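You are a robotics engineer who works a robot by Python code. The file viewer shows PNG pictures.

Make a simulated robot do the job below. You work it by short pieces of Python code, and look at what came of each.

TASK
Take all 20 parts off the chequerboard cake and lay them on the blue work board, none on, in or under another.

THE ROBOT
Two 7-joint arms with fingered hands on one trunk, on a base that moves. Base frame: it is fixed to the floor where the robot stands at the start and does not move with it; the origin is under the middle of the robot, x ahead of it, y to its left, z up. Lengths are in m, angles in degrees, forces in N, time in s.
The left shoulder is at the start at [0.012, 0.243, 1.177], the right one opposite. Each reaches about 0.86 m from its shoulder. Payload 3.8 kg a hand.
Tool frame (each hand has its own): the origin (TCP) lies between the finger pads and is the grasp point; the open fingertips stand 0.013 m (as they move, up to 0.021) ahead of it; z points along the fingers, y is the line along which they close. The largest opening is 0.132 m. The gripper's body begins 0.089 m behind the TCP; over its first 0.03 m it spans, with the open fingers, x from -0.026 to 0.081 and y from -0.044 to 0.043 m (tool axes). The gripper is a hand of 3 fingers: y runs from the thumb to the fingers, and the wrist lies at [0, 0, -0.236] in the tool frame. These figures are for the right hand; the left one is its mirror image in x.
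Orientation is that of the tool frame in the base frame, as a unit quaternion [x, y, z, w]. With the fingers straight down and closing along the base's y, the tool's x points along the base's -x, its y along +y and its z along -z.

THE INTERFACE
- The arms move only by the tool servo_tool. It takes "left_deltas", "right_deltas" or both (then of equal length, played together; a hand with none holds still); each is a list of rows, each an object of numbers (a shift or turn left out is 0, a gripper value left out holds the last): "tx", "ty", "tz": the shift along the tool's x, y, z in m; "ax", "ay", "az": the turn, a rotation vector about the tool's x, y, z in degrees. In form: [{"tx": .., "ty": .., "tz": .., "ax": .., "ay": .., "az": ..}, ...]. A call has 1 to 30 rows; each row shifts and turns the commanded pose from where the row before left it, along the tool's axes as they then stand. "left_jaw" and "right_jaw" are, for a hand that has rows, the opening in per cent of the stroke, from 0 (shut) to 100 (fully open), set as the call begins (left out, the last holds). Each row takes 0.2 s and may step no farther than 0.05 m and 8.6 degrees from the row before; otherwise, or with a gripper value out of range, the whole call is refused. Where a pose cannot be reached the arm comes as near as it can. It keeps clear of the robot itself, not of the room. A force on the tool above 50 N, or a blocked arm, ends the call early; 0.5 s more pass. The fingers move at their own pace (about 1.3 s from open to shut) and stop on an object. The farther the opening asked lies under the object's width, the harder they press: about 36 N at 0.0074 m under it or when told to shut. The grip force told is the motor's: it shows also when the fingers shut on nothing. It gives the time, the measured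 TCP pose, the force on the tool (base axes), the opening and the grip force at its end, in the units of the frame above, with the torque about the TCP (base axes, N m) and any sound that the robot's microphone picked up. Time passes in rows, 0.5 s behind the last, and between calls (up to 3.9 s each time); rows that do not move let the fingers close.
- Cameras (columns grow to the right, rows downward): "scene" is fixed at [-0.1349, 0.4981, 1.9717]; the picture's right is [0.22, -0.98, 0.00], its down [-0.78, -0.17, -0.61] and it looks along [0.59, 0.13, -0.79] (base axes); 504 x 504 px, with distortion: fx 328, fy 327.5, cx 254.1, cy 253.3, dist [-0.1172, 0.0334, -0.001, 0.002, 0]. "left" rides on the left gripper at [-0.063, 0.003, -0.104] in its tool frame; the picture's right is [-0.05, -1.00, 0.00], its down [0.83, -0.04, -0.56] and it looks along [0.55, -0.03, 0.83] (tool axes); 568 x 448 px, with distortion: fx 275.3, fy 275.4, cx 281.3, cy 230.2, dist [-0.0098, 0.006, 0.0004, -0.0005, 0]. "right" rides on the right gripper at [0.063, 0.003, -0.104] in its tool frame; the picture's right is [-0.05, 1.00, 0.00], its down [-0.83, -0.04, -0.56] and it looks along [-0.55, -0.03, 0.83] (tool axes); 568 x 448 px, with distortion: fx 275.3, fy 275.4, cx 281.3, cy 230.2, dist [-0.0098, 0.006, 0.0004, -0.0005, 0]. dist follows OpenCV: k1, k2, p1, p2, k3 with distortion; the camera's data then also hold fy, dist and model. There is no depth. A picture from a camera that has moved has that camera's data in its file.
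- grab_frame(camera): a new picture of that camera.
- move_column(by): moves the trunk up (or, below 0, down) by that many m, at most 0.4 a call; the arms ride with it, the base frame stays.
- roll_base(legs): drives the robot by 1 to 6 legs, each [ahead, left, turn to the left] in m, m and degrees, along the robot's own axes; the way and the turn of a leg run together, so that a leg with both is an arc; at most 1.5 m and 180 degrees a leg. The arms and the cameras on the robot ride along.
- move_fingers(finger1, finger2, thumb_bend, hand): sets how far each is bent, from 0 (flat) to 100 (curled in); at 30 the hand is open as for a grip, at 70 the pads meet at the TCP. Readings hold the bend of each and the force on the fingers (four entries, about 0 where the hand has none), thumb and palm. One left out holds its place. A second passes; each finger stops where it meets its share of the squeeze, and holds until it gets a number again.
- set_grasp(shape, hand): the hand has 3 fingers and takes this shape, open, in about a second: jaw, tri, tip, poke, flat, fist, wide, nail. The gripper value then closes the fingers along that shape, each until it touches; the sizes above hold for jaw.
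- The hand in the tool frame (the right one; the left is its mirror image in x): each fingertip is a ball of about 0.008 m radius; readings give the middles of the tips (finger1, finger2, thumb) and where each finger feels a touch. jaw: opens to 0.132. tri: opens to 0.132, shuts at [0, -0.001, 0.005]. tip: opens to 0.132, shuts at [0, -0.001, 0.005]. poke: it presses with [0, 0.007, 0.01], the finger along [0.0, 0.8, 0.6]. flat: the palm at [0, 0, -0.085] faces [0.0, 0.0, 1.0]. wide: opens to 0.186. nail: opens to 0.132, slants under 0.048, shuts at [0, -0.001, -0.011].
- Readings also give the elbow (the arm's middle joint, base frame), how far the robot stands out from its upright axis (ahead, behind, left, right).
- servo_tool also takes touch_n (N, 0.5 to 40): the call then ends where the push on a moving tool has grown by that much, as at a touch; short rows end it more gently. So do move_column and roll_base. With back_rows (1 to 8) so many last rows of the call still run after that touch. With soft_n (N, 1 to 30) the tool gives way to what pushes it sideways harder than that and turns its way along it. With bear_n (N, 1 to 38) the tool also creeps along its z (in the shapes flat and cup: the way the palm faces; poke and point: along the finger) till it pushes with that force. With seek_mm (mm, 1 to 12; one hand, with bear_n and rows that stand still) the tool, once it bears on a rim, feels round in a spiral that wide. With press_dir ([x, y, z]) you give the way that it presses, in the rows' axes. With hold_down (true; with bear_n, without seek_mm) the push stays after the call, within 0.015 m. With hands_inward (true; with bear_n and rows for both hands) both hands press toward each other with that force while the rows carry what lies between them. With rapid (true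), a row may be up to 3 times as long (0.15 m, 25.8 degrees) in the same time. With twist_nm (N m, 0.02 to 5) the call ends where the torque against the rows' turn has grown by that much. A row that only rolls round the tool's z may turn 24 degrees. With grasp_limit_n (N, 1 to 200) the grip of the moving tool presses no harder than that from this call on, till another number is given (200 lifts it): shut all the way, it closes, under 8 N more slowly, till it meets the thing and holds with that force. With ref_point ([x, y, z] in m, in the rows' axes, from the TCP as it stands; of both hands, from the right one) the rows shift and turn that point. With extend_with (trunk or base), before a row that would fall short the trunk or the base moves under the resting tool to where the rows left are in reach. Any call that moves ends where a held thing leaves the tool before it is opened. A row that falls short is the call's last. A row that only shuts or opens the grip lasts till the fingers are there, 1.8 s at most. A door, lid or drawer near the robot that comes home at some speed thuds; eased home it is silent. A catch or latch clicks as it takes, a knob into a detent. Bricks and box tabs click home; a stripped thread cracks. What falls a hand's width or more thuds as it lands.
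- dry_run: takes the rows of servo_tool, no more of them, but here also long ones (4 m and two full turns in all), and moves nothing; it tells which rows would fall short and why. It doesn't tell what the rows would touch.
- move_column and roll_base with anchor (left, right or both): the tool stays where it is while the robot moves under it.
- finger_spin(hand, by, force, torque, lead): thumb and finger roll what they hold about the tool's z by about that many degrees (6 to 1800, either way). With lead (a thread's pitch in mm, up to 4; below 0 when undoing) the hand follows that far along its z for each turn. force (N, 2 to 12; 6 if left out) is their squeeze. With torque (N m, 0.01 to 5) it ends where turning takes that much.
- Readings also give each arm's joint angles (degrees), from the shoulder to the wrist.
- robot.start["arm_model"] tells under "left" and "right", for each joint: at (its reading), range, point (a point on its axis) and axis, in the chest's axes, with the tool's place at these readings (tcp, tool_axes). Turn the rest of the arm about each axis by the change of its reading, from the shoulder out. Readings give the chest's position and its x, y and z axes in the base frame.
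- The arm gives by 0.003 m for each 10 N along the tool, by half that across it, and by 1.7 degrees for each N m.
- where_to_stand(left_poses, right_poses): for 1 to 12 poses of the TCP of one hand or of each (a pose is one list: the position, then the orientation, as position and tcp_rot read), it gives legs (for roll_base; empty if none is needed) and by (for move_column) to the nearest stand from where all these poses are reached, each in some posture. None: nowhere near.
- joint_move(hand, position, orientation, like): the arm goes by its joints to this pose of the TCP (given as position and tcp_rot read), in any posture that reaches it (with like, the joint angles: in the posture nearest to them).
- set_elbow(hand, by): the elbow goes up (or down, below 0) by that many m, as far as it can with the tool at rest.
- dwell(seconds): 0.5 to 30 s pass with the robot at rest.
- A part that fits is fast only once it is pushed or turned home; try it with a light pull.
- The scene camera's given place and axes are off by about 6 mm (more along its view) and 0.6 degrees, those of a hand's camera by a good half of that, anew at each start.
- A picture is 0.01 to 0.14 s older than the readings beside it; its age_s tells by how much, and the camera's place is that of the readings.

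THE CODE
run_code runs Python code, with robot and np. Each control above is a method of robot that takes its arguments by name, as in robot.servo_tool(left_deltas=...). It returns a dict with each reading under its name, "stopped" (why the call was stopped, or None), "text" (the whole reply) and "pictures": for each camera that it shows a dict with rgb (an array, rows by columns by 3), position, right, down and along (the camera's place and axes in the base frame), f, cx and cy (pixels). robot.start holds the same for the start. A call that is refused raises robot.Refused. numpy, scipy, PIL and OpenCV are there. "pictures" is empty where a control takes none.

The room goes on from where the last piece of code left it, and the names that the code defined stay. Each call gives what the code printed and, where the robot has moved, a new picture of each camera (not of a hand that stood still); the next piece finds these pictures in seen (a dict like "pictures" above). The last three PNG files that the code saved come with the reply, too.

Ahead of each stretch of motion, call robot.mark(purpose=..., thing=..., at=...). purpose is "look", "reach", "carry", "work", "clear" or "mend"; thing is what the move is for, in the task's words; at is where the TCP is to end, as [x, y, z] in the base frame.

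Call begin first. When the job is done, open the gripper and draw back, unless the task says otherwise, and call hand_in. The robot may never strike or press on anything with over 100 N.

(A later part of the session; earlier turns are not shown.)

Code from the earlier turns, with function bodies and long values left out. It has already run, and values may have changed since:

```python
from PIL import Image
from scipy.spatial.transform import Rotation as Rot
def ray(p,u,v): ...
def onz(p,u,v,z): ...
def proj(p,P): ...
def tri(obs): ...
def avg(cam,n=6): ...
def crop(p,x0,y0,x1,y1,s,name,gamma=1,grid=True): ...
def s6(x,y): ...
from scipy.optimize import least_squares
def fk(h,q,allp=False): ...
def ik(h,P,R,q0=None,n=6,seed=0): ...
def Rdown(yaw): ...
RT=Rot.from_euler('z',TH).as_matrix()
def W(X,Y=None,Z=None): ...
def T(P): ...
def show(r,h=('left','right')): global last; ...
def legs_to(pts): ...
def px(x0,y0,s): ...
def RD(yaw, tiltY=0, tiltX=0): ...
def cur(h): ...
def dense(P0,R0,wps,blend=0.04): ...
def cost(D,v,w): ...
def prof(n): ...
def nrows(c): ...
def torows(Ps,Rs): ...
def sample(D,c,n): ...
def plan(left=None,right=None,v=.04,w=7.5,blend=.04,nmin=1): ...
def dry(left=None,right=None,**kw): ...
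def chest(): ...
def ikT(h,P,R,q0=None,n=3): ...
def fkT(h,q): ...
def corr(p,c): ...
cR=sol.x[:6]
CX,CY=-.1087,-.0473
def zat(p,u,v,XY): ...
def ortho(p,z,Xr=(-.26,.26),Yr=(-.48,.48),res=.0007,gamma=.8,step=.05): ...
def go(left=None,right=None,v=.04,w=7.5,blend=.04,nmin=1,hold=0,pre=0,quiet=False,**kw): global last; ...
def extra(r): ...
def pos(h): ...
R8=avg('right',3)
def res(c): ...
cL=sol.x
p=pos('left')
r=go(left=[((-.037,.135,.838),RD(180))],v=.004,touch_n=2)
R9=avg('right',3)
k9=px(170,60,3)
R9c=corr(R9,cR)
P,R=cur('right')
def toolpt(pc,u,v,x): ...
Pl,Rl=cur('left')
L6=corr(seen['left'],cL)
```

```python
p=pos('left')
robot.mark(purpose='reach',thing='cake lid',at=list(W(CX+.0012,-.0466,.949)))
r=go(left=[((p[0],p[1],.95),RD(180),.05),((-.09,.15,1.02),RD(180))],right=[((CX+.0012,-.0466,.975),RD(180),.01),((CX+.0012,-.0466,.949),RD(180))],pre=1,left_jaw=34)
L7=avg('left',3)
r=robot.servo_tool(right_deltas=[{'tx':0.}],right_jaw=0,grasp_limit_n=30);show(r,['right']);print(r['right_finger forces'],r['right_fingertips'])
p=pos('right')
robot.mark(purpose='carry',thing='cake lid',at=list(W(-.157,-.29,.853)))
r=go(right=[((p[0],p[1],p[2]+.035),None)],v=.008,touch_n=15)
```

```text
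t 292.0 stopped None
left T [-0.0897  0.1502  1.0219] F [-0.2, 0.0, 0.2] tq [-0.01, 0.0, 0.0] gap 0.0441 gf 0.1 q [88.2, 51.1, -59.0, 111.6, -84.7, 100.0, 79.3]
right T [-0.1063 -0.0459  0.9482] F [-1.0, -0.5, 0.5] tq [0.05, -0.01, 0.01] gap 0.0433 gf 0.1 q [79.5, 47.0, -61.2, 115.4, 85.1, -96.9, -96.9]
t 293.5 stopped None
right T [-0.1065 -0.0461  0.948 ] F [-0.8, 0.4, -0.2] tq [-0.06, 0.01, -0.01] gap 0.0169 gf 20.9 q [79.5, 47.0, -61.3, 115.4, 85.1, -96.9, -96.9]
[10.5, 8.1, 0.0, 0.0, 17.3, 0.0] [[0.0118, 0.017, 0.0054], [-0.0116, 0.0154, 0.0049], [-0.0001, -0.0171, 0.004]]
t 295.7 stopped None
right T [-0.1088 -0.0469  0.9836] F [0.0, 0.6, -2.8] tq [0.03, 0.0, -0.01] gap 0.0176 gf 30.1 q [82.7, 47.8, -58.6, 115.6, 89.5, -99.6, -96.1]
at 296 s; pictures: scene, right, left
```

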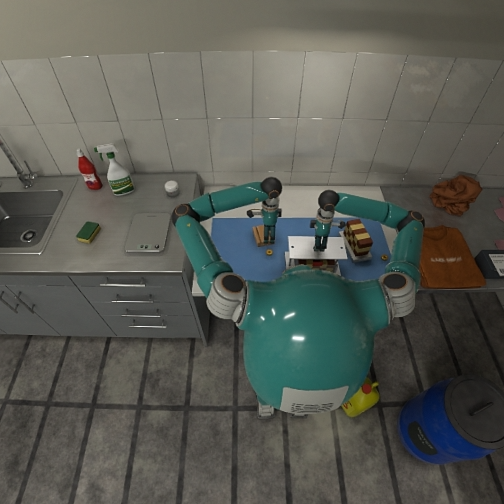

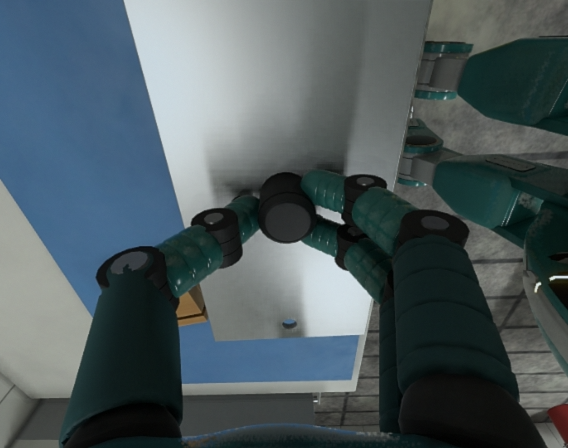

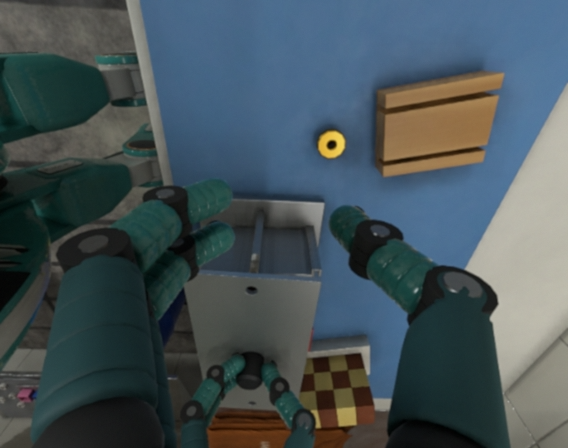

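```python
R10=corr(avg('right',3),cR)
Image.fromarray(ortho(R10,.9605,(-.2,-.02),(-.17,.1),.00025,step=.02)).save('a.png')
Image.fromarray(ortho(corr(R8,cR),.825,(-.24,.02),(-.43,-.13),.0003,step=.02)).save('b.png')
```

```text
at 296 s; pictures: a.png, b.png
```

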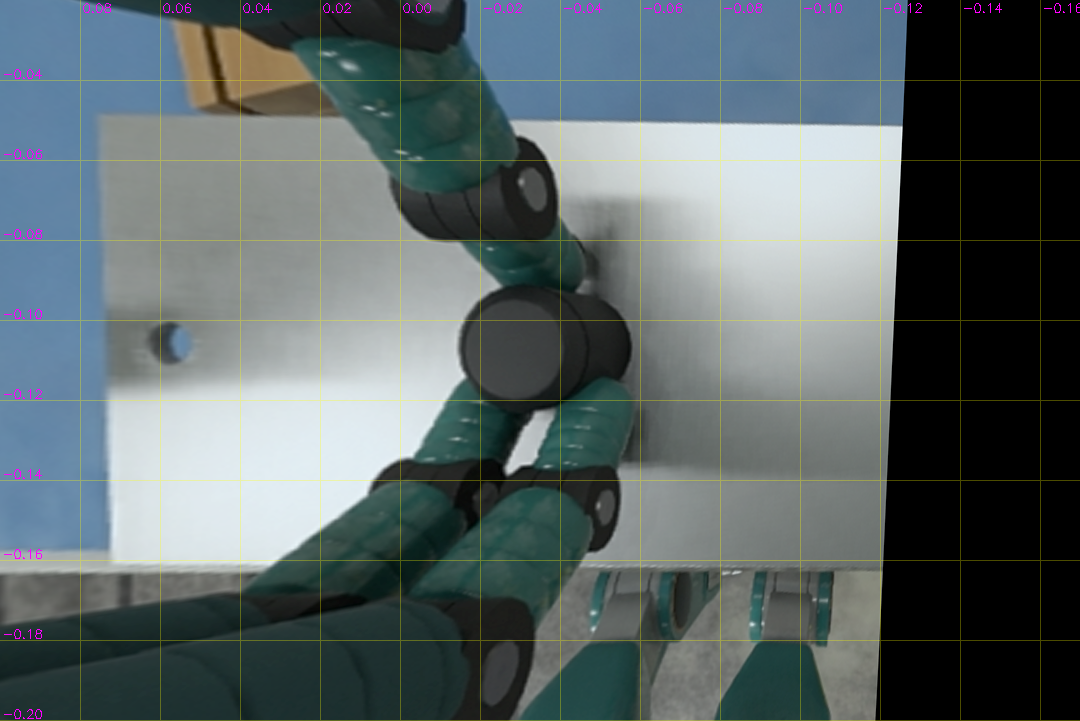

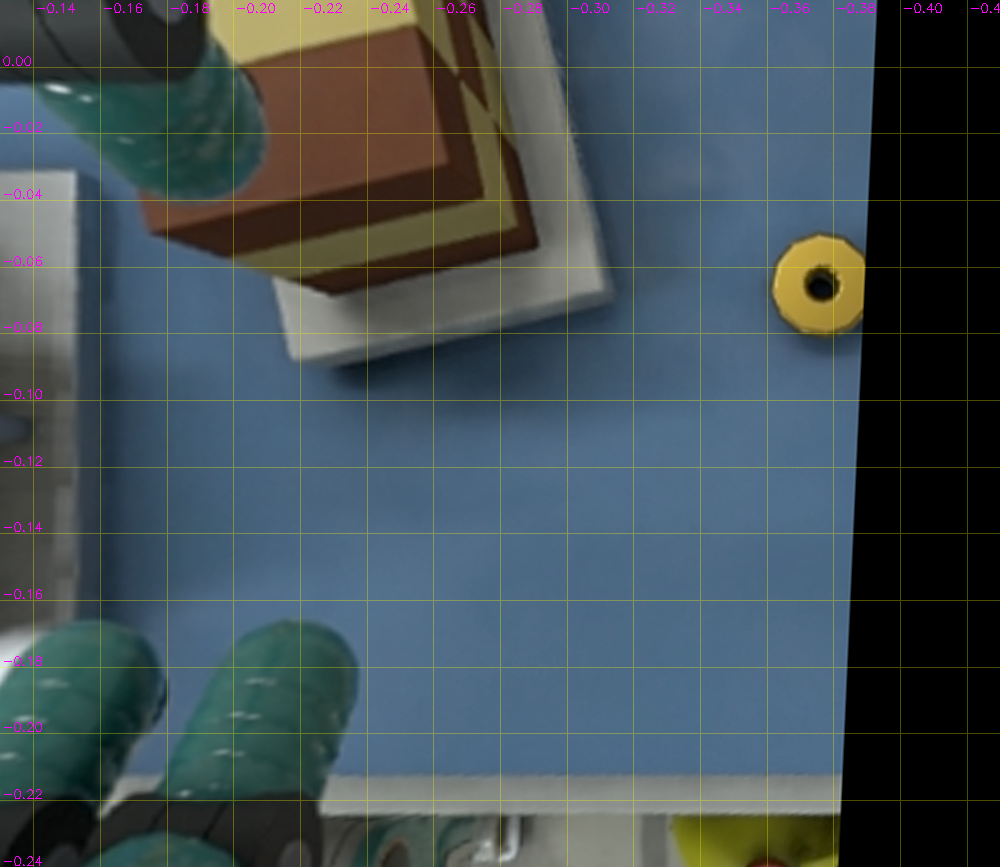

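```python
p=pos('right')
robot.mark(purpose='carry',thing='cake lid',at=list(W(-.157,-.292,.852)))
r=go(right=[((p[0]-.005,p[1]-.02,1.0),RD(180.3),.02),((-.157,-.292,.995),RD(180.7),.035),((-.157,-.292,.866),RD(180.7))],
     left=[((-.055,.0,1.02),RD(180),.04),((-.0492,-.047,.99),RD(180))],v=.028,left_jaw=20)
R11=corr(avg('right',3),cR);L8=corr(avg('left',4),cL)
Image.fromarray(ortho(R11,.843,(-.24,-.04),(-.41,-.13),.0003,step=.02)).save('a.png')
crop(L8,60,0,420,360,3,'b.png',.7)
```

```text
t 299.3 stopped None
left T [-0.0487 -0.0459  0.9878] F [0.9, -0.2, 0.3] tq [0.02, 0.02, -0.04] gap 0.0268 gf 0.1 q [97.7, 17.2, -67.1, 76.1, -92.1, 95.2, 78.1]
right T [-0.1553 -0.2926  0.8669] F [0.2, -0.4, -3.0] tq [-0.01, 0.0, 0.02] gap 0.0175 gf 30.1 q [47.5, 87.1, -53.9, 125.7, 81.2, -76.0, -129.2]
at 299 s; pictures: scene, right, left, a.png, b.png
```

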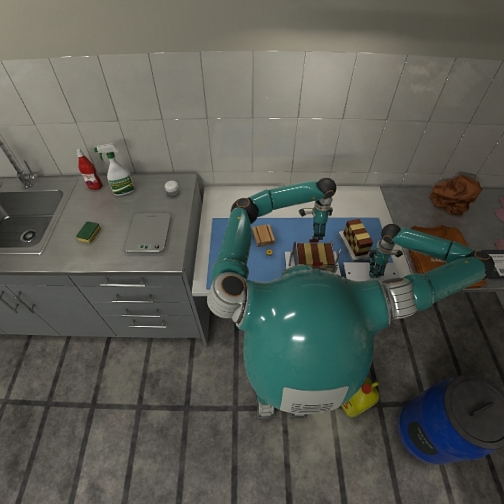

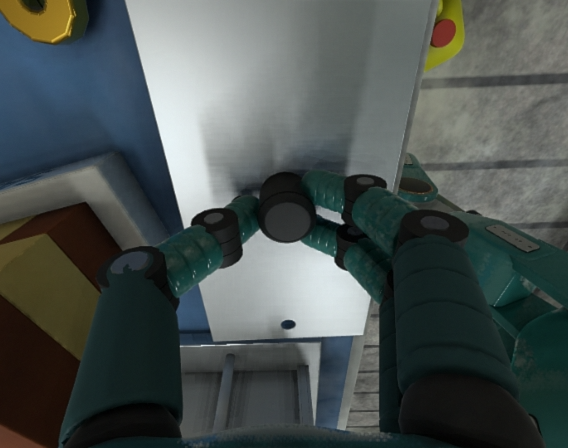

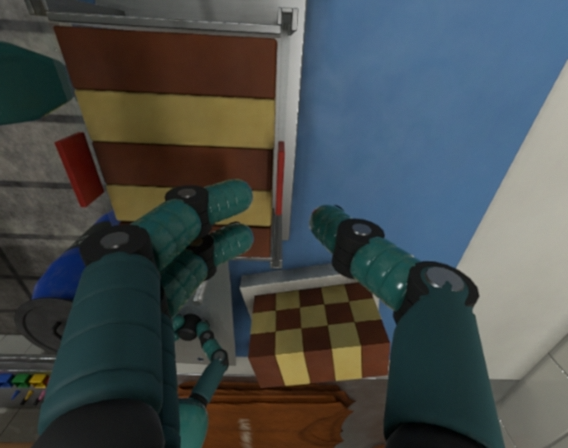

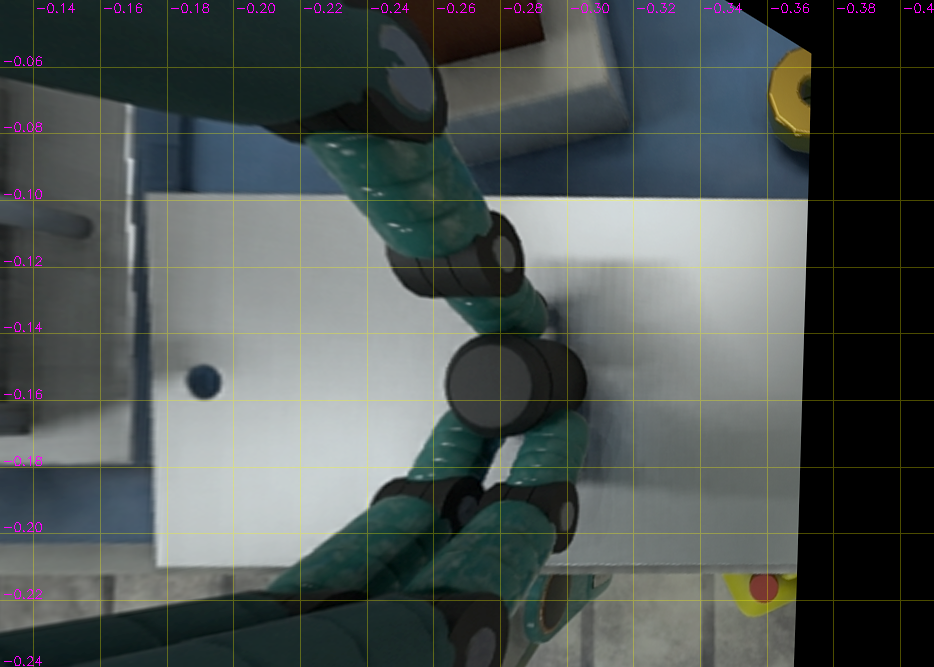

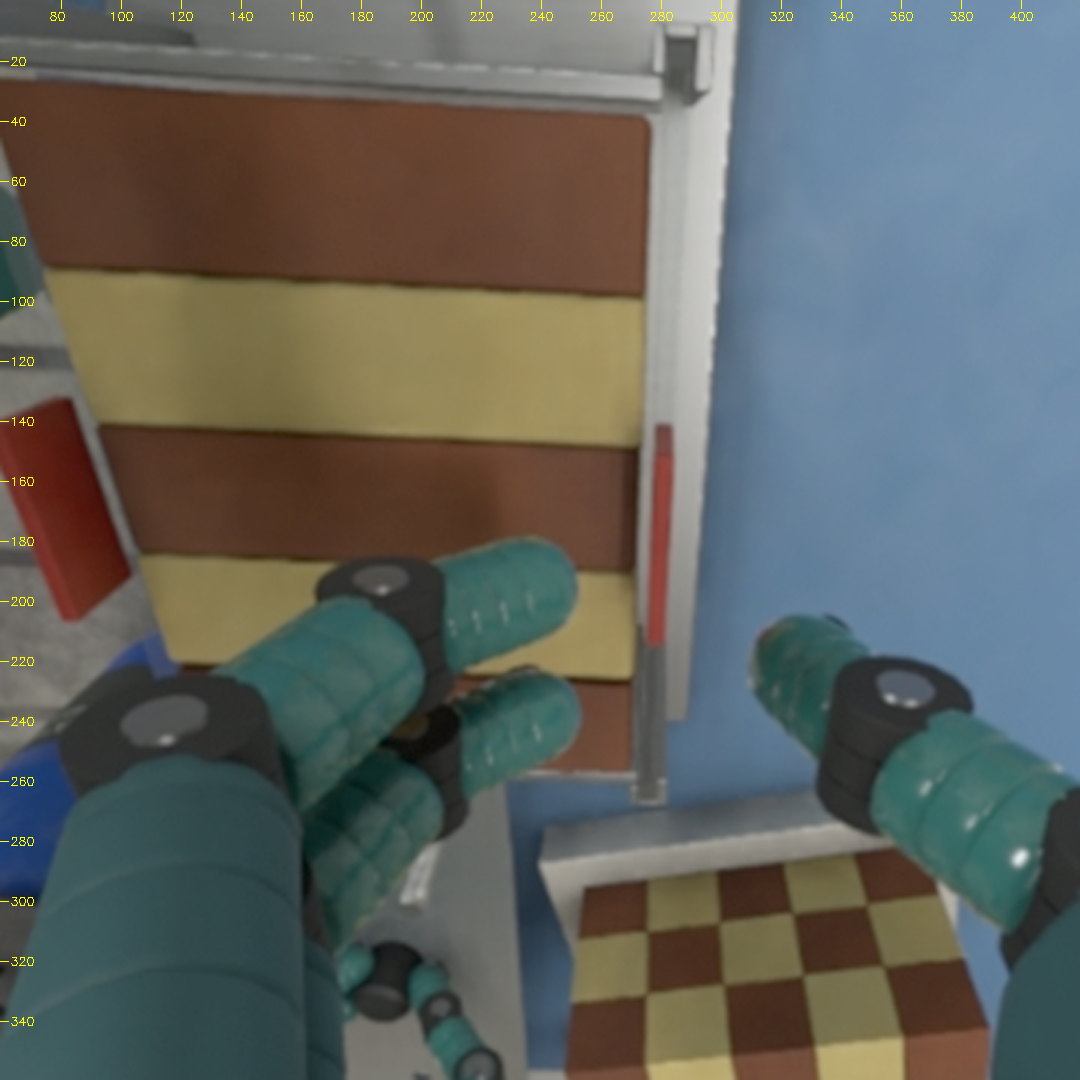

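```python
r=go(right=[((-.1565,-.2926,.846),RD(180.7))],v=.004,touch_n=4)
Image.fromarray(ortho(L8,.921,(-.19,-.02),(-.14,.05),.0002,step=.01)).save('a.png')
print(T(onz(L8,280.5,152,.9395)),T(onz(L8,278.3,214,.9395)))
```

```text
t 301.3 stopped stopped in row 8 (right hand): the force on the tool changed by as much as was asked; the commanded pose now lies on the row's line, as far along as the tool got
right T [-0.1577 -0.291   0.8499] F [0.2, 0.5, -1.5] tq [-0.06, 0.02, 0.06] gap 0.0177 gf 30.0 q [46.4, 85.4, -54.9, 125.1, 78.7, -75.3, -128.5]
[-0.05   -0.0289  0.9395] [-0.0494 -0.0679  0.9395]
at 301 s; pictures: scene, right, a.png
```

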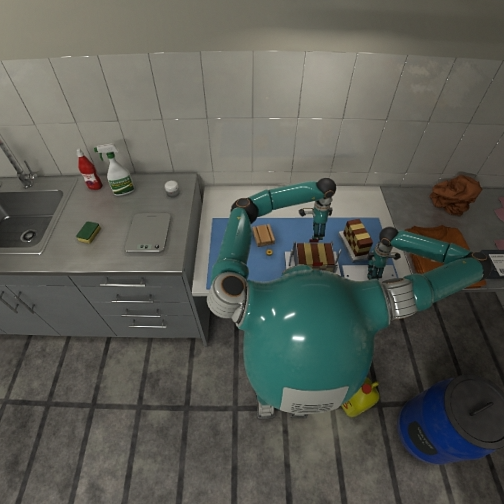

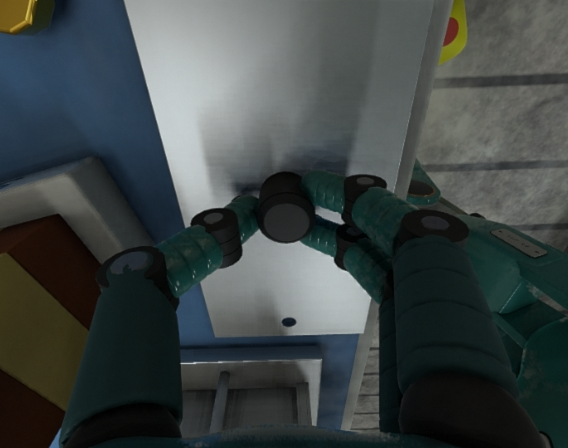

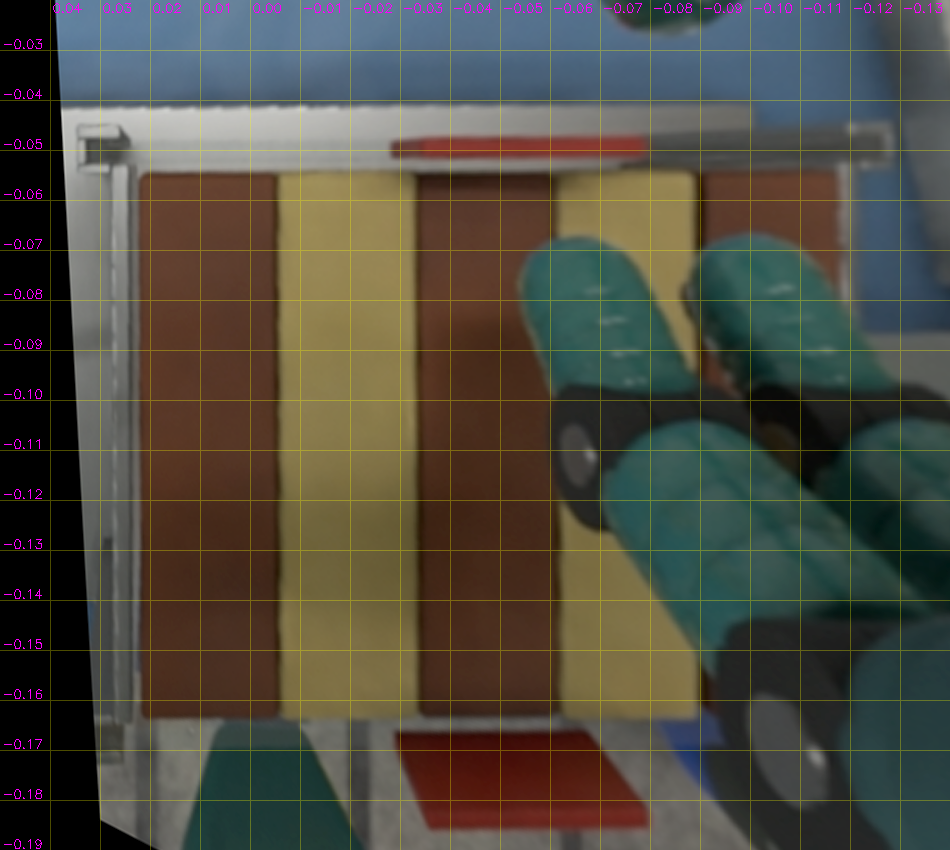

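```python
p=pos('right')
robot.mark(purpose='reach',thing='back pane of the cake',at=list(W(-.0495,-.0478,.9435)))
r=go(right=[((p[0],p[1],.95),RD(180),.04),((-.14,-.30,1.02),RD(180))],left=[((-.0497,-.0478,.97),RD(180),.01),((-.0497,-.0478,.944),RD(180))],pre=1,right_jaw=36)
r=robot.servo_tool(left_deltas=[{'tx':0.}],left_jaw=0,grasp_limit_n=15);show(r,['left']);print(r['left_finger forces'],r['left_fingertips'])
p=pos('left')
robot.mark(purpose='carry',thing='back pane of the cake',at=list(W(.09,.31,.9)))
r=go(left=[((-.0495,p[1],p[2]+.105),RD(180))],v=.01,touch_n=8)
print(r['left_finger forces'])
```

```text
t 304.3 stopped None
left T [-0.05   -0.0474  0.9442] F [1.0, -0.3, -0.4] tq [0.0, 0.0, 0.0] gap 0.0268 gf 0.1 q [94.2, 16.1, -69.9, 76.2, -95.0, 91.6, 78.2]
right T [-0.1387 -0.3031  1.0212] F [-1.0, -0.7, 0.1] tq [-0.02, 0.02, -0.01] gap 0.0471 gf 0.2 q [61.0, 94.6, -42.0, 122.8, 102.3, -91.6, -133.6]
t 305.8 stopped None
left T [-0.0503 -0.0473  0.9446] F [-0.9, -0.5, -1.4] tq [0.01, 0.0, -0.03] gap 0.0002 gf 14.9 q [94.2, 16.1, -69.9, 76.3, -95.0, 91.6, 78.2]
[1.4, 2.2, 0.0, 0.1, 3.7, 0.0] [[-0.0125, 0.009, 0.0047], [0.0122, 0.0078, 0.0059], [0.0005, -0.0089, 0.0043]]
t 310.5 stopped None
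left T [-0.0485 -0.0477  1.05  ] F [-0.2, 0.4, -0.2] tq [0.01, 0.03, 0.0] gap 0.0002 gf 15.4 q [103.9, 17.5, -64.1, 72.8, -87.6, 100.1, 77.1]
[6.5, 7.9, 0.0, 0.0, 14.2, 0.1]
at 311 s; pictures: scene, right, left
```

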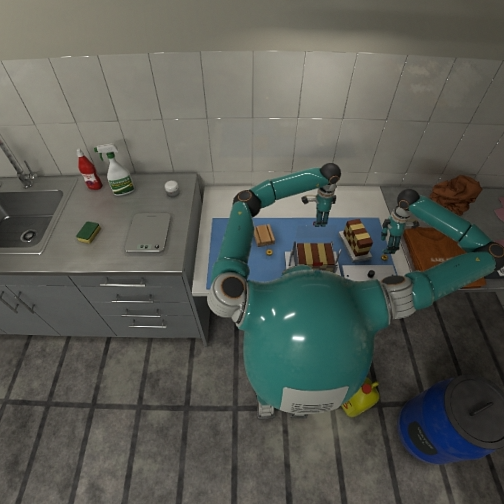

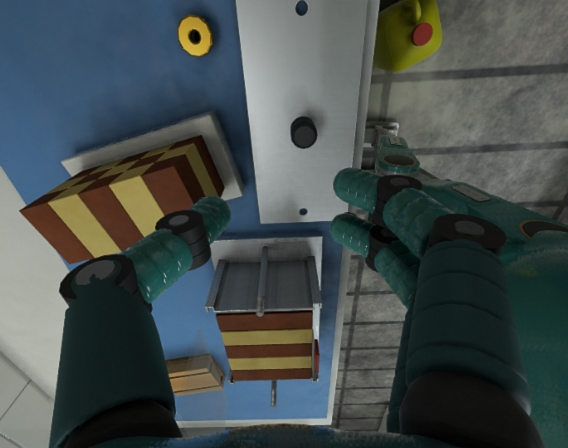

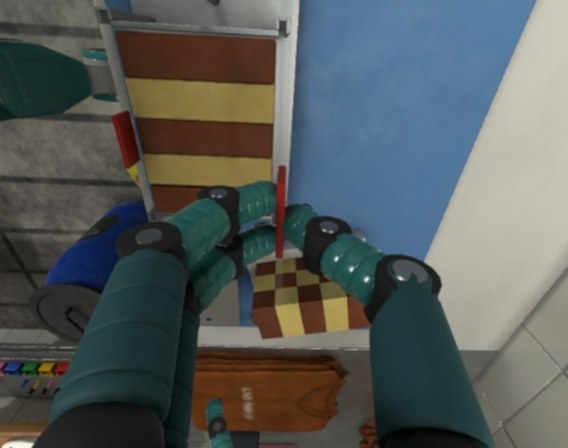

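```python
R12=corr(avg('right',4),cR);crop(R12,170,290,340,430,6,'a.png',.7)
ZB=.824
def zt(al): return np.array([np.sin(np.radians(al)),0,-np.cos(np.radians(al))])
def yt(al): return np.array([-np.cos(np.radians(al)),0,-np.sin(np.radians(al))])
def hinge(H,al,L=.1076): return (tuple(np.array(H)-L*zt(al)),RD(180,tiltY=-al))
H1=(.166,.31,ZB+.0015)
wp=[((-.03,.12,1.05),RD(180,tiltY=-12),.06),hinge((.16,.31,ZB+.09),50)+(.05,),hinge(H1,57)]
dry(left=wp,v=.03,w=6)
for P_,R_ in [w[:2] for w in wp]:
    e,q=ikT('left',P_,R_);print(round(e,2),q.round(),fkT('left',q)[2][[3,5]])
```

```text
rows 18
left hand would fall short: row 17 (row 17: joint 5 at its end (1 is at the shoulder); short by 0.018 m and 1.0 degrees; another posture of the arm reaches the last pose; with extend_with the robot looks for a place from which the rows are in reach)
left fingertips at the last pose, as now bent (base frame): [[0.802, 0.822, 0.874], [0.808, 0.799, 0.874], [0.813, 0.813, 0.888]]
0.0 [100.  49. -70. 106. -90.  91.  78.] [[-0.1677  0.4048  1.2594]
 [-0.0791  0.12    1.2812]]
0.0 [  77.   77.  -76.  120. -144.   58.   81.] [[-0.273   0.5456  1.2073]
 [-0.1035  0.31    1.1351]]
0.0 [ 55.  68. -70. 115.   7. -57. -90.] [[-0.2828  0.5422  1.1119]
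 [-0.1225  0.3099  1.0128]]
at 311 s; pictures: scene, a.png
```

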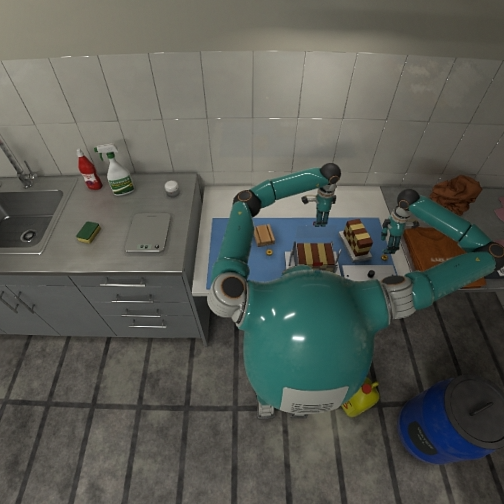

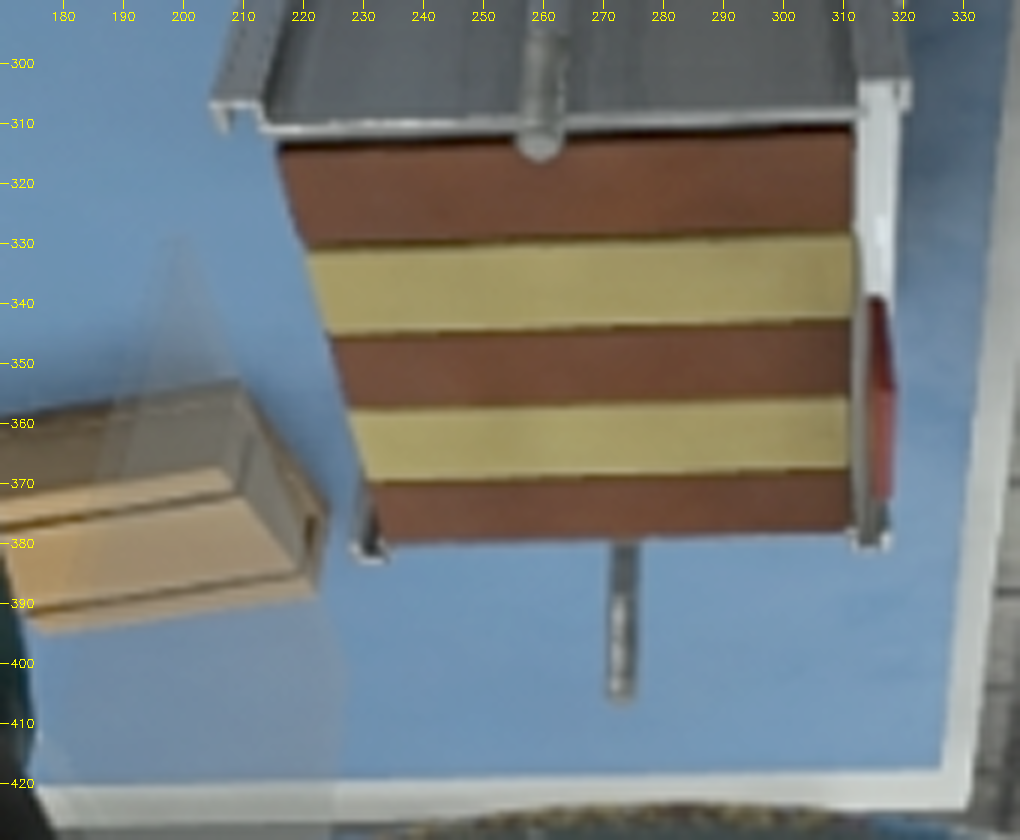

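```python
o,dd=ray(R12,199.3,327.5);o=T(o);dd=dd@RT;print(o+dd*(-.0485-o[0])/dd[0])
o,dd=ray(R12,226,405);o=T(o);dd=dd@RT;print(o+dd*(-.0485-o[0])/dd[0])
def drys(**kw):
    pl=plan(**kw);t=robot.dry_run(**pl)['text'];return len(next(iter(pl.values()))),t.split('\n')[0]
for Hx in (.166,.052):
  for al in (45,50,54):
    wp=[((-.03,.12,1.05),RD(180,tiltY=-12),.06),hinge((Hx-.006,.31,ZB+.09),al-8)+(.05,),hinge((Hx,.31,ZB+.0015),al)]
    print(Hx,al,drys(left=wp,v=.03,w=6))
def branch(h,P,R,q1):
    cp,cr=chest();Pc=cr.T@(W(P)-cp);Rc=cr.T@R
    def f(q):
        p,r=fk(h,np.r_[q1,q]);return np.r_[(p-Pc)*100,Rot.from_matrix(r@Rc.T).as_rotvec()*20]
    r=least_squares(f,[70,-70,115,-140,60,80]);return np.r_[q1,r.x].round(),round(r.cost,3)
for Hx in (.166,.052):
  for q1 in (40,55,70,85,100):
    print(Hx,branch('left',*hinge((Hx,.31,ZB+.0015),55),q1))
```

```text
[-0.0485 -0.1369  0.9529]
[-0.0485  0.0281  0.9515]
0.166 45 (18, 'every row is in reach')
0.166 50 (18, 'every row is in reach')
0.166 54 (18, 'left hand would fall short: row 18 (row 18: joint 5 at its end (1 is at the shoulder); short by 0.004 m and 0.0 degrees; another posture of the arm reaches the last pose; with extend_with the robot looks for a place from which the rows are in reach)')
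0.052 45 (17, 'every row is in reach')
0.052 50 (17, 'left hand would fall short: row 17 (row 17: joint 5 at its end (1 is at the shoulder); short by 0.006 m and 0.0 degrees; another posture of the arm reaches the last pose; with extend_with the robot looks for a place from which the rows are in reach)')
0.052 54 (18, 'left hand would fall short: row 16, 17, 18 (row 16: joint 5 at its end (1 is at the shoulder); short by 0.005 m and 0.0 degrees; another posture of the arm reaches the last pose; with extend_with the robot looks for a place from which the rows are in reach)')
0.166 (array([  40.,   60.,  -47.,  114., -167.,   60.,   70.]), np.float64(0.0))
0.166 (array([  55.,   68.,  -68.,  114., -168.,   57.,   86.]), np.float64(0.0))
0.166 (array([  70.,   70.,  -87.,  115., -170.,   55.,   99.]), np.float64(0.0))
0.166 (array([  85.,   69., -107.,  114., -173.,   53.,  112.]), np.float64(0.0))
0.166 (array([ 100.,   63., -127.,  114., -176.,   52.,  129.]), np.float64(0.0))
0.052 (array([  40.,   75.,  -63.,  136., -178.,   68.,   90.]), np.float64(0.0))
0.052 (array([  55.,   77.,  -81.,  136., -180.,   68.,  101.]), np.float64(0.0))
0.052 (array([  70.,   78.,  -99.,  136., -182.,   68.,  110.]), np.float64(0.0))
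0.052 (array([  85.,   75., -117.,  136., -184.,   68.,  121.]), np.float64(0.0))
0.052 (array([ 100.,   68., -136.,  135., -186.,   70.,  134.]), np.float64(0.0))
at 311 s; pictures: scene
```

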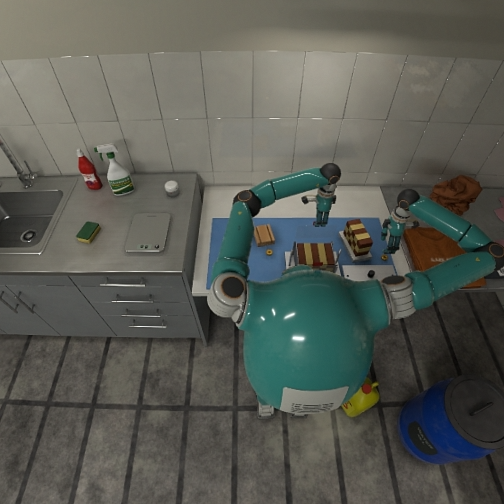

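```python
wp=[((-.03,.12,1.05),RD(180,tiltY=-12),.06),hinge((.16,.308,ZB+.09),40)+(.05,),hinge((.166,.308,ZB+.012),46)]
robot.mark(purpose='carry',thing='back pane of the cake',at=list(W(*hinge((.166,.308,ZB),46)[0])))
r=go(left=wp,v=.03,w=6)
r=go(left=[hinge((.166,.308,ZB-.006),46)],v=.003,touch_n=1.5)
L9=corr(avg('left',4),cL);crop(L9,0,0,568,448,2,'a.png',.7)
P,R=cur('left');print(T(P+R@[0,0,.1076]))
```

```text
t 314.6 stopped None
left T [0.0856 0.3088 0.9094] F [-0.3, -0.5, -1.4] tq [0.0, 0.02, 0.02] gap 0.0002 gf 15.3 q [62.5, 68.5, -66.5, 111.8, -146.9, 58.7, 74.2]
t 316.5 stopped stopped in row 7 (left hand): the force on the tool changed by as much as was asked; the commanded pose now lies on the row's line, as far along as the tool got
left T [0.0904 0.3072 0.898 ] F [0.1, 0.0, 0.0] tq [0.04, 0.02, -0.01] gap 0.0002 gf 15.2 q [61.4, 67.1, -66.6, 110.3, -148.9, 58.2, 74.7]
[0.1678 0.3076 0.8233]
at 316 s; pictures: scene, left, a.png
```

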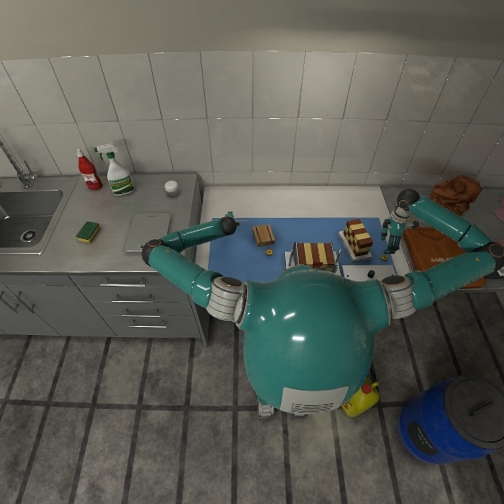

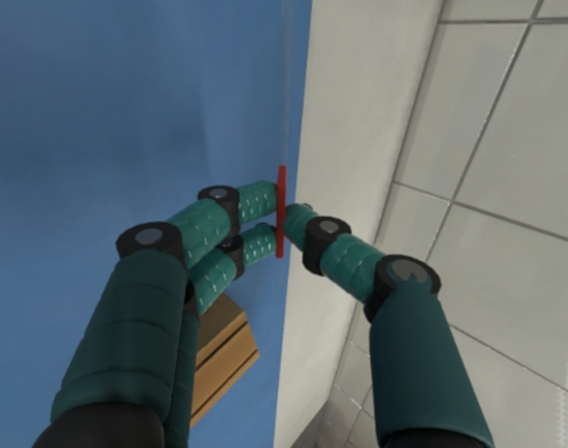

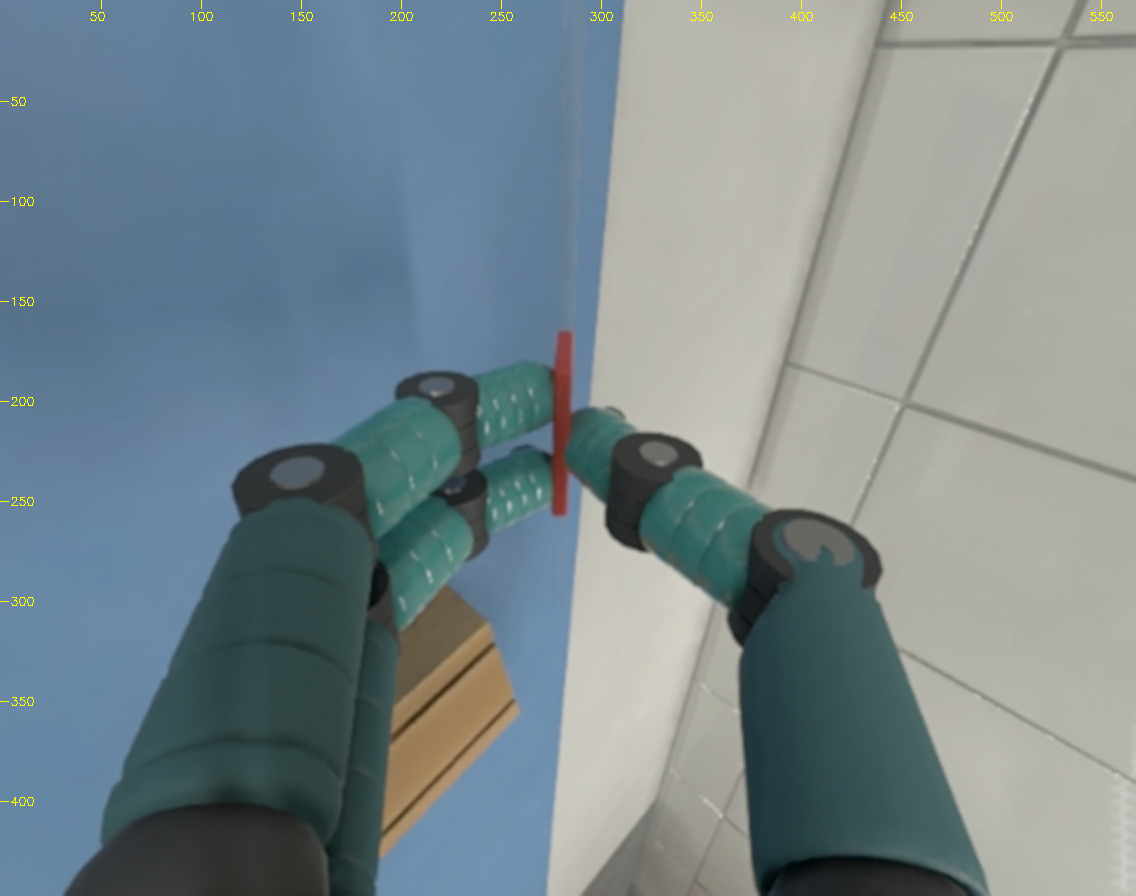

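```python
def ballpose(B,al,yb=.023): return (tuple(np.array(B)-.011*zt(al)-yb*yt(al)),RD(180,tiltY=-al))
def arc(Hx,Y,rho=.092):
    return [ballpose((Hx-rho*np.cos(np.radians(a)),Y,ZB+rho*np.sin(np.radians(a))),al)+(.02,) for a,al in ((27,45.5),(17,44),(6.8,42))]
robot.mark(purpose='carry',thing='back pane of the cake',at=list(W(*arc(.166,.3075)[-1][0])))
r=go(left=arc(.166,.3075),v=.007,left_jaw=24)
L10=corr(avg('left',4),cL);crop(L10,100,50,450,350,3,'a.png',.7)
```

```text
t 318.3 stopped None
left T [0.0807 0.3089 0.8588] F [-0.8, 0.6, -0.2] tq [0.0, -0.03, 0.01] gap 0.0311 gf 0.0 q [59.3, 64.6, -67.7, 107.0, -148.0, 57.0, 73.2]
at 318 s; pictures: scene, left, a.png
```

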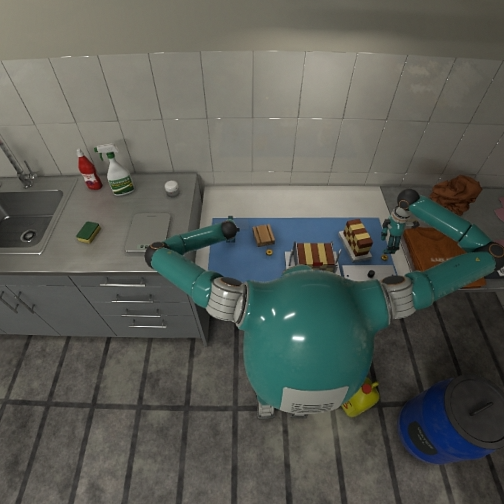

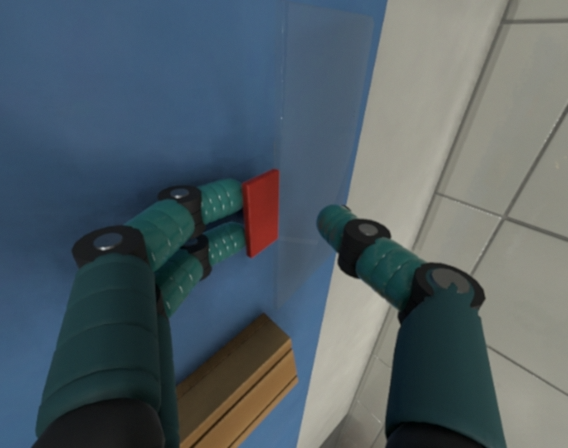

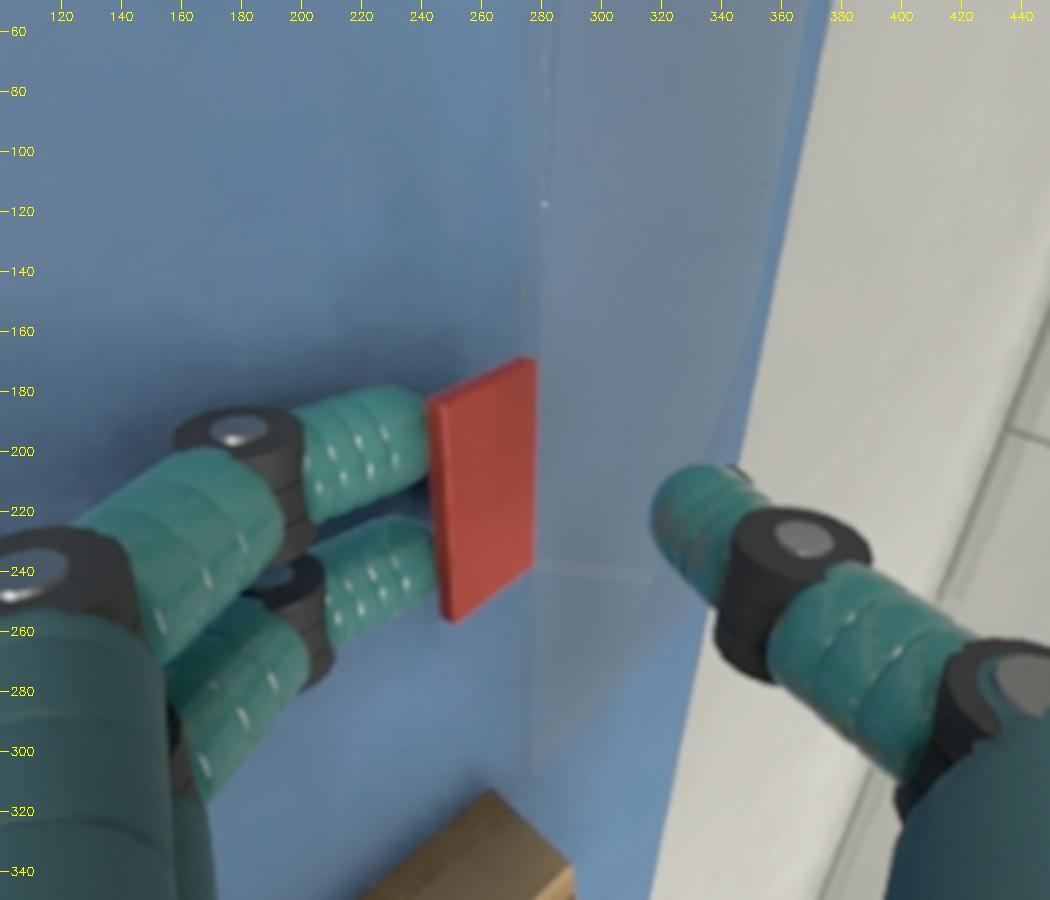

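```python
robot.mark(purpose='clear',thing='back pane of the cake',at=list(W(*ballpose((.045,.308,ZB+.0115),17)[0])))
r=go(left=[ballpose((.064,.308,ZB+.0105),28)+(.01,),ballpose((.045,.308,ZB+.0115),17)],v=.008,w=5)
L11=corr(avg('left',4),cL);crop(L11,100,0,568,400,2,'a.png',.7)
```

```text
t 320.0 stopped None
left T [0.0674 0.3068 0.8524] F [-0.1, 0.0, -0.6] tq [0.02, 0.01, -0.01] gap 0.0311 gf 0.1 q [70.6, 60.6, -70.4, 92.0, -110.7, 66.7, 50.0]
at 320 s; pictures: scene, left, a.png
```

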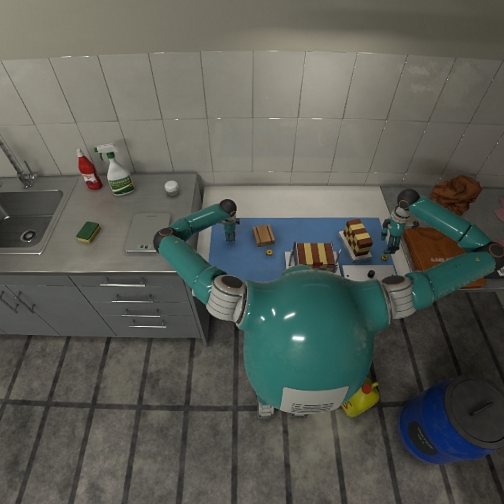

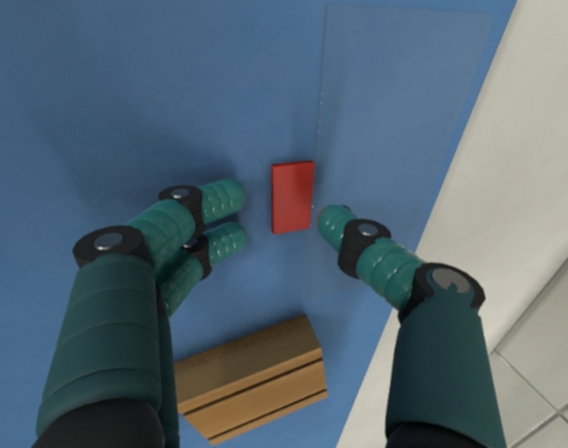

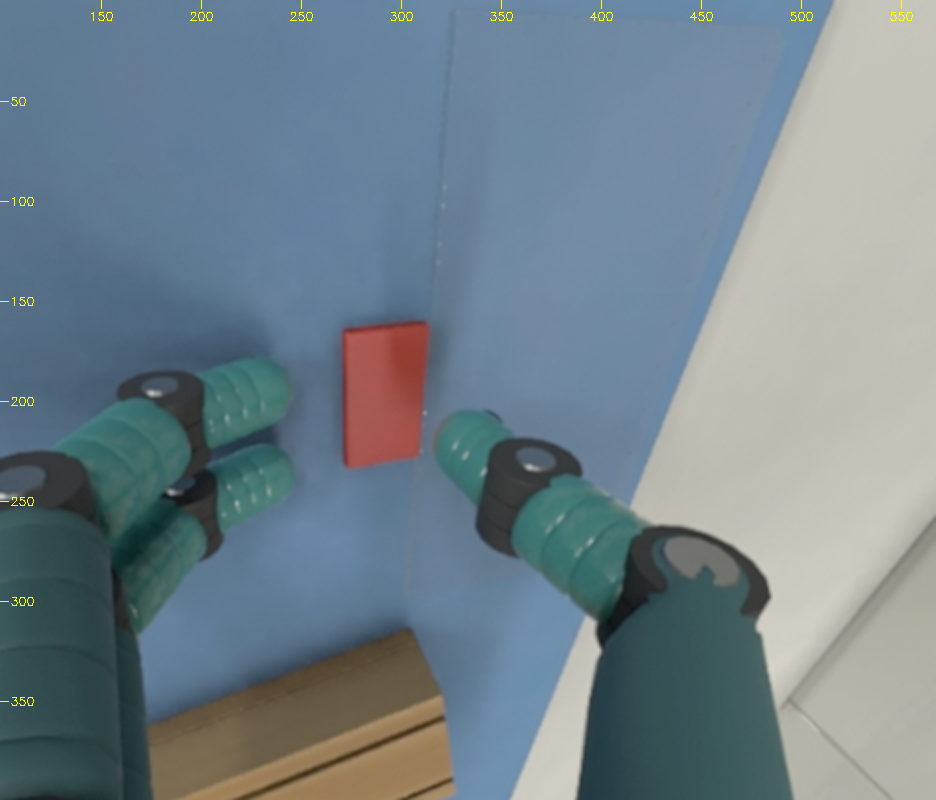

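```python
for u,v in [(326,4),(493,14),(303,298),(271.5,164),(273,233)]: print(T(onz(L11,u,v,ZB+.003)))
wp=[((.05,.29,.95),RD(180,tiltY=-10),.05),((-.168,-.03,1.02),RD(180),.05),((-.168,-.0477,.985),RD(180),.01),((-.168,-.0477,.944),RD(180))]
print(drys(left=wp))
robot.mark(purpose='reach',thing='front pane of the cake',at=list(W(-.168,-.0477,.944)))
r=go(left=wp,left_jaw=22)
L12=corr(avg('left',3),cL);crop(L12,150,100,420,330,3,'a.png',.7)
```

```text
[0.0886 0.3869 0.827 ]
[0.1695 0.3899 0.827 ]
[0.0957 0.2286 0.827 ]
[0.0697 0.3265 0.827 ]
[0.0719 0.2868 0.827 ]
(16, 'every row is in reach')
t 323.6 stopped None
left T [-0.1685 -0.0474  0.9431] F [0.2, 0.6, -0.4] tq [0.0, -0.01, 0.02] gap 0.0285 gf 0.1 q [94.7, 18.2, -72.9, 101.5, -93.6, 90.9, 101.8]
at 324 s; pictures: scene, left, a.png
```

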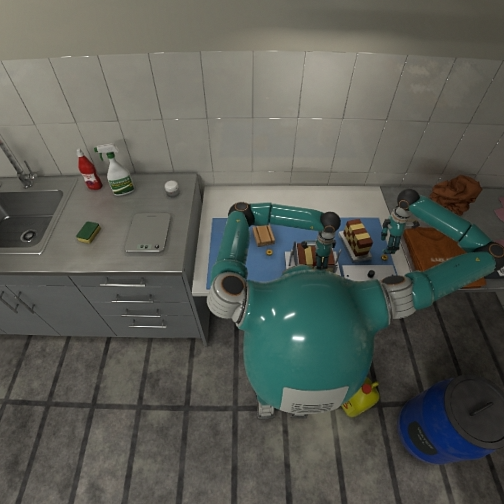

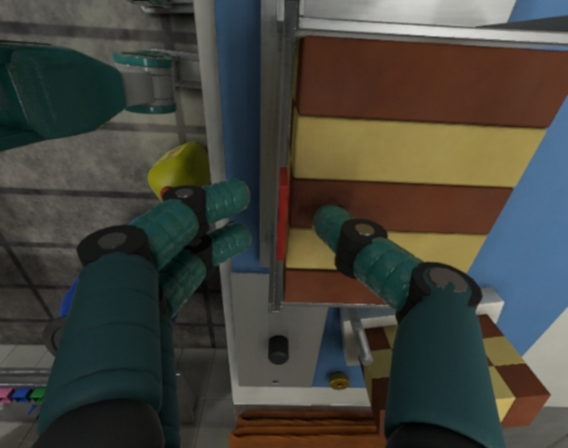

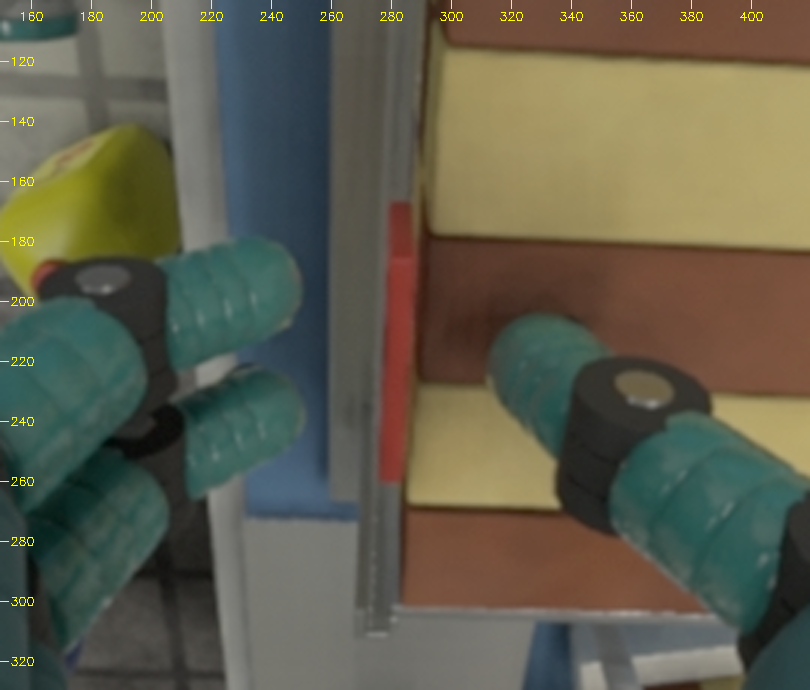

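```python
r=robot.servo_tool(left_deltas=[{'tx':0.}]*2,left_jaw=0,grasp_limit_n=15);show(r,['left']);print(r['left_finger forces'])
p=pos('left');L2=p[2]-.8385
robot.mark(purpose='carry',thing='front pane of the cake',at=list(W(*hinge((.046,.308,ZB),44)[0])))
r=go(left=[((-.168,p[1],p[2]+.11),RD(180))],v=.01,touch_n=8);print(r['left_finger forces'])
wp=[((-.15,.14,1.06),RD(180,tiltY=-8),.06),hinge((.04,.308,ZB+.09),37,L2)+(.05,),hinge((.046,.308,ZB+.01),44,L2)]
print(drys(left=wp+[hinge((.046,.308,ZB-.004),44,L2)],v=.03,w=6))
```

```text
t 325.3 stopped None
left T [-0.1687 -0.0473  0.9433] F [-0.2, -0.8, 0.2] tq [-0.03, 0.03, 0.02] gap 0.0 gf 15.2 q [94.7, 18.2, -72.8, 101.5, -93.6, 90.8, 101.8]
[5.8, 7.7, 0.1, 0.1, 13.3, 0.0]
t 330.3 stopped None
left T [-0.1675 -0.0473  1.0537] F [0.0, 0.2, -0.3] tq [0.02, -0.02, -0.02] gap 0.0 gf 14.9 q [104.1, 20.7, -63.3, 99.0, -81.8, 98.7, 101.3]
[6.8, 7.7, 0.0, 0.0, 14.5, 0.0]
(19, 'every row is in reach')
at 330 s; pictures: scene, left
```

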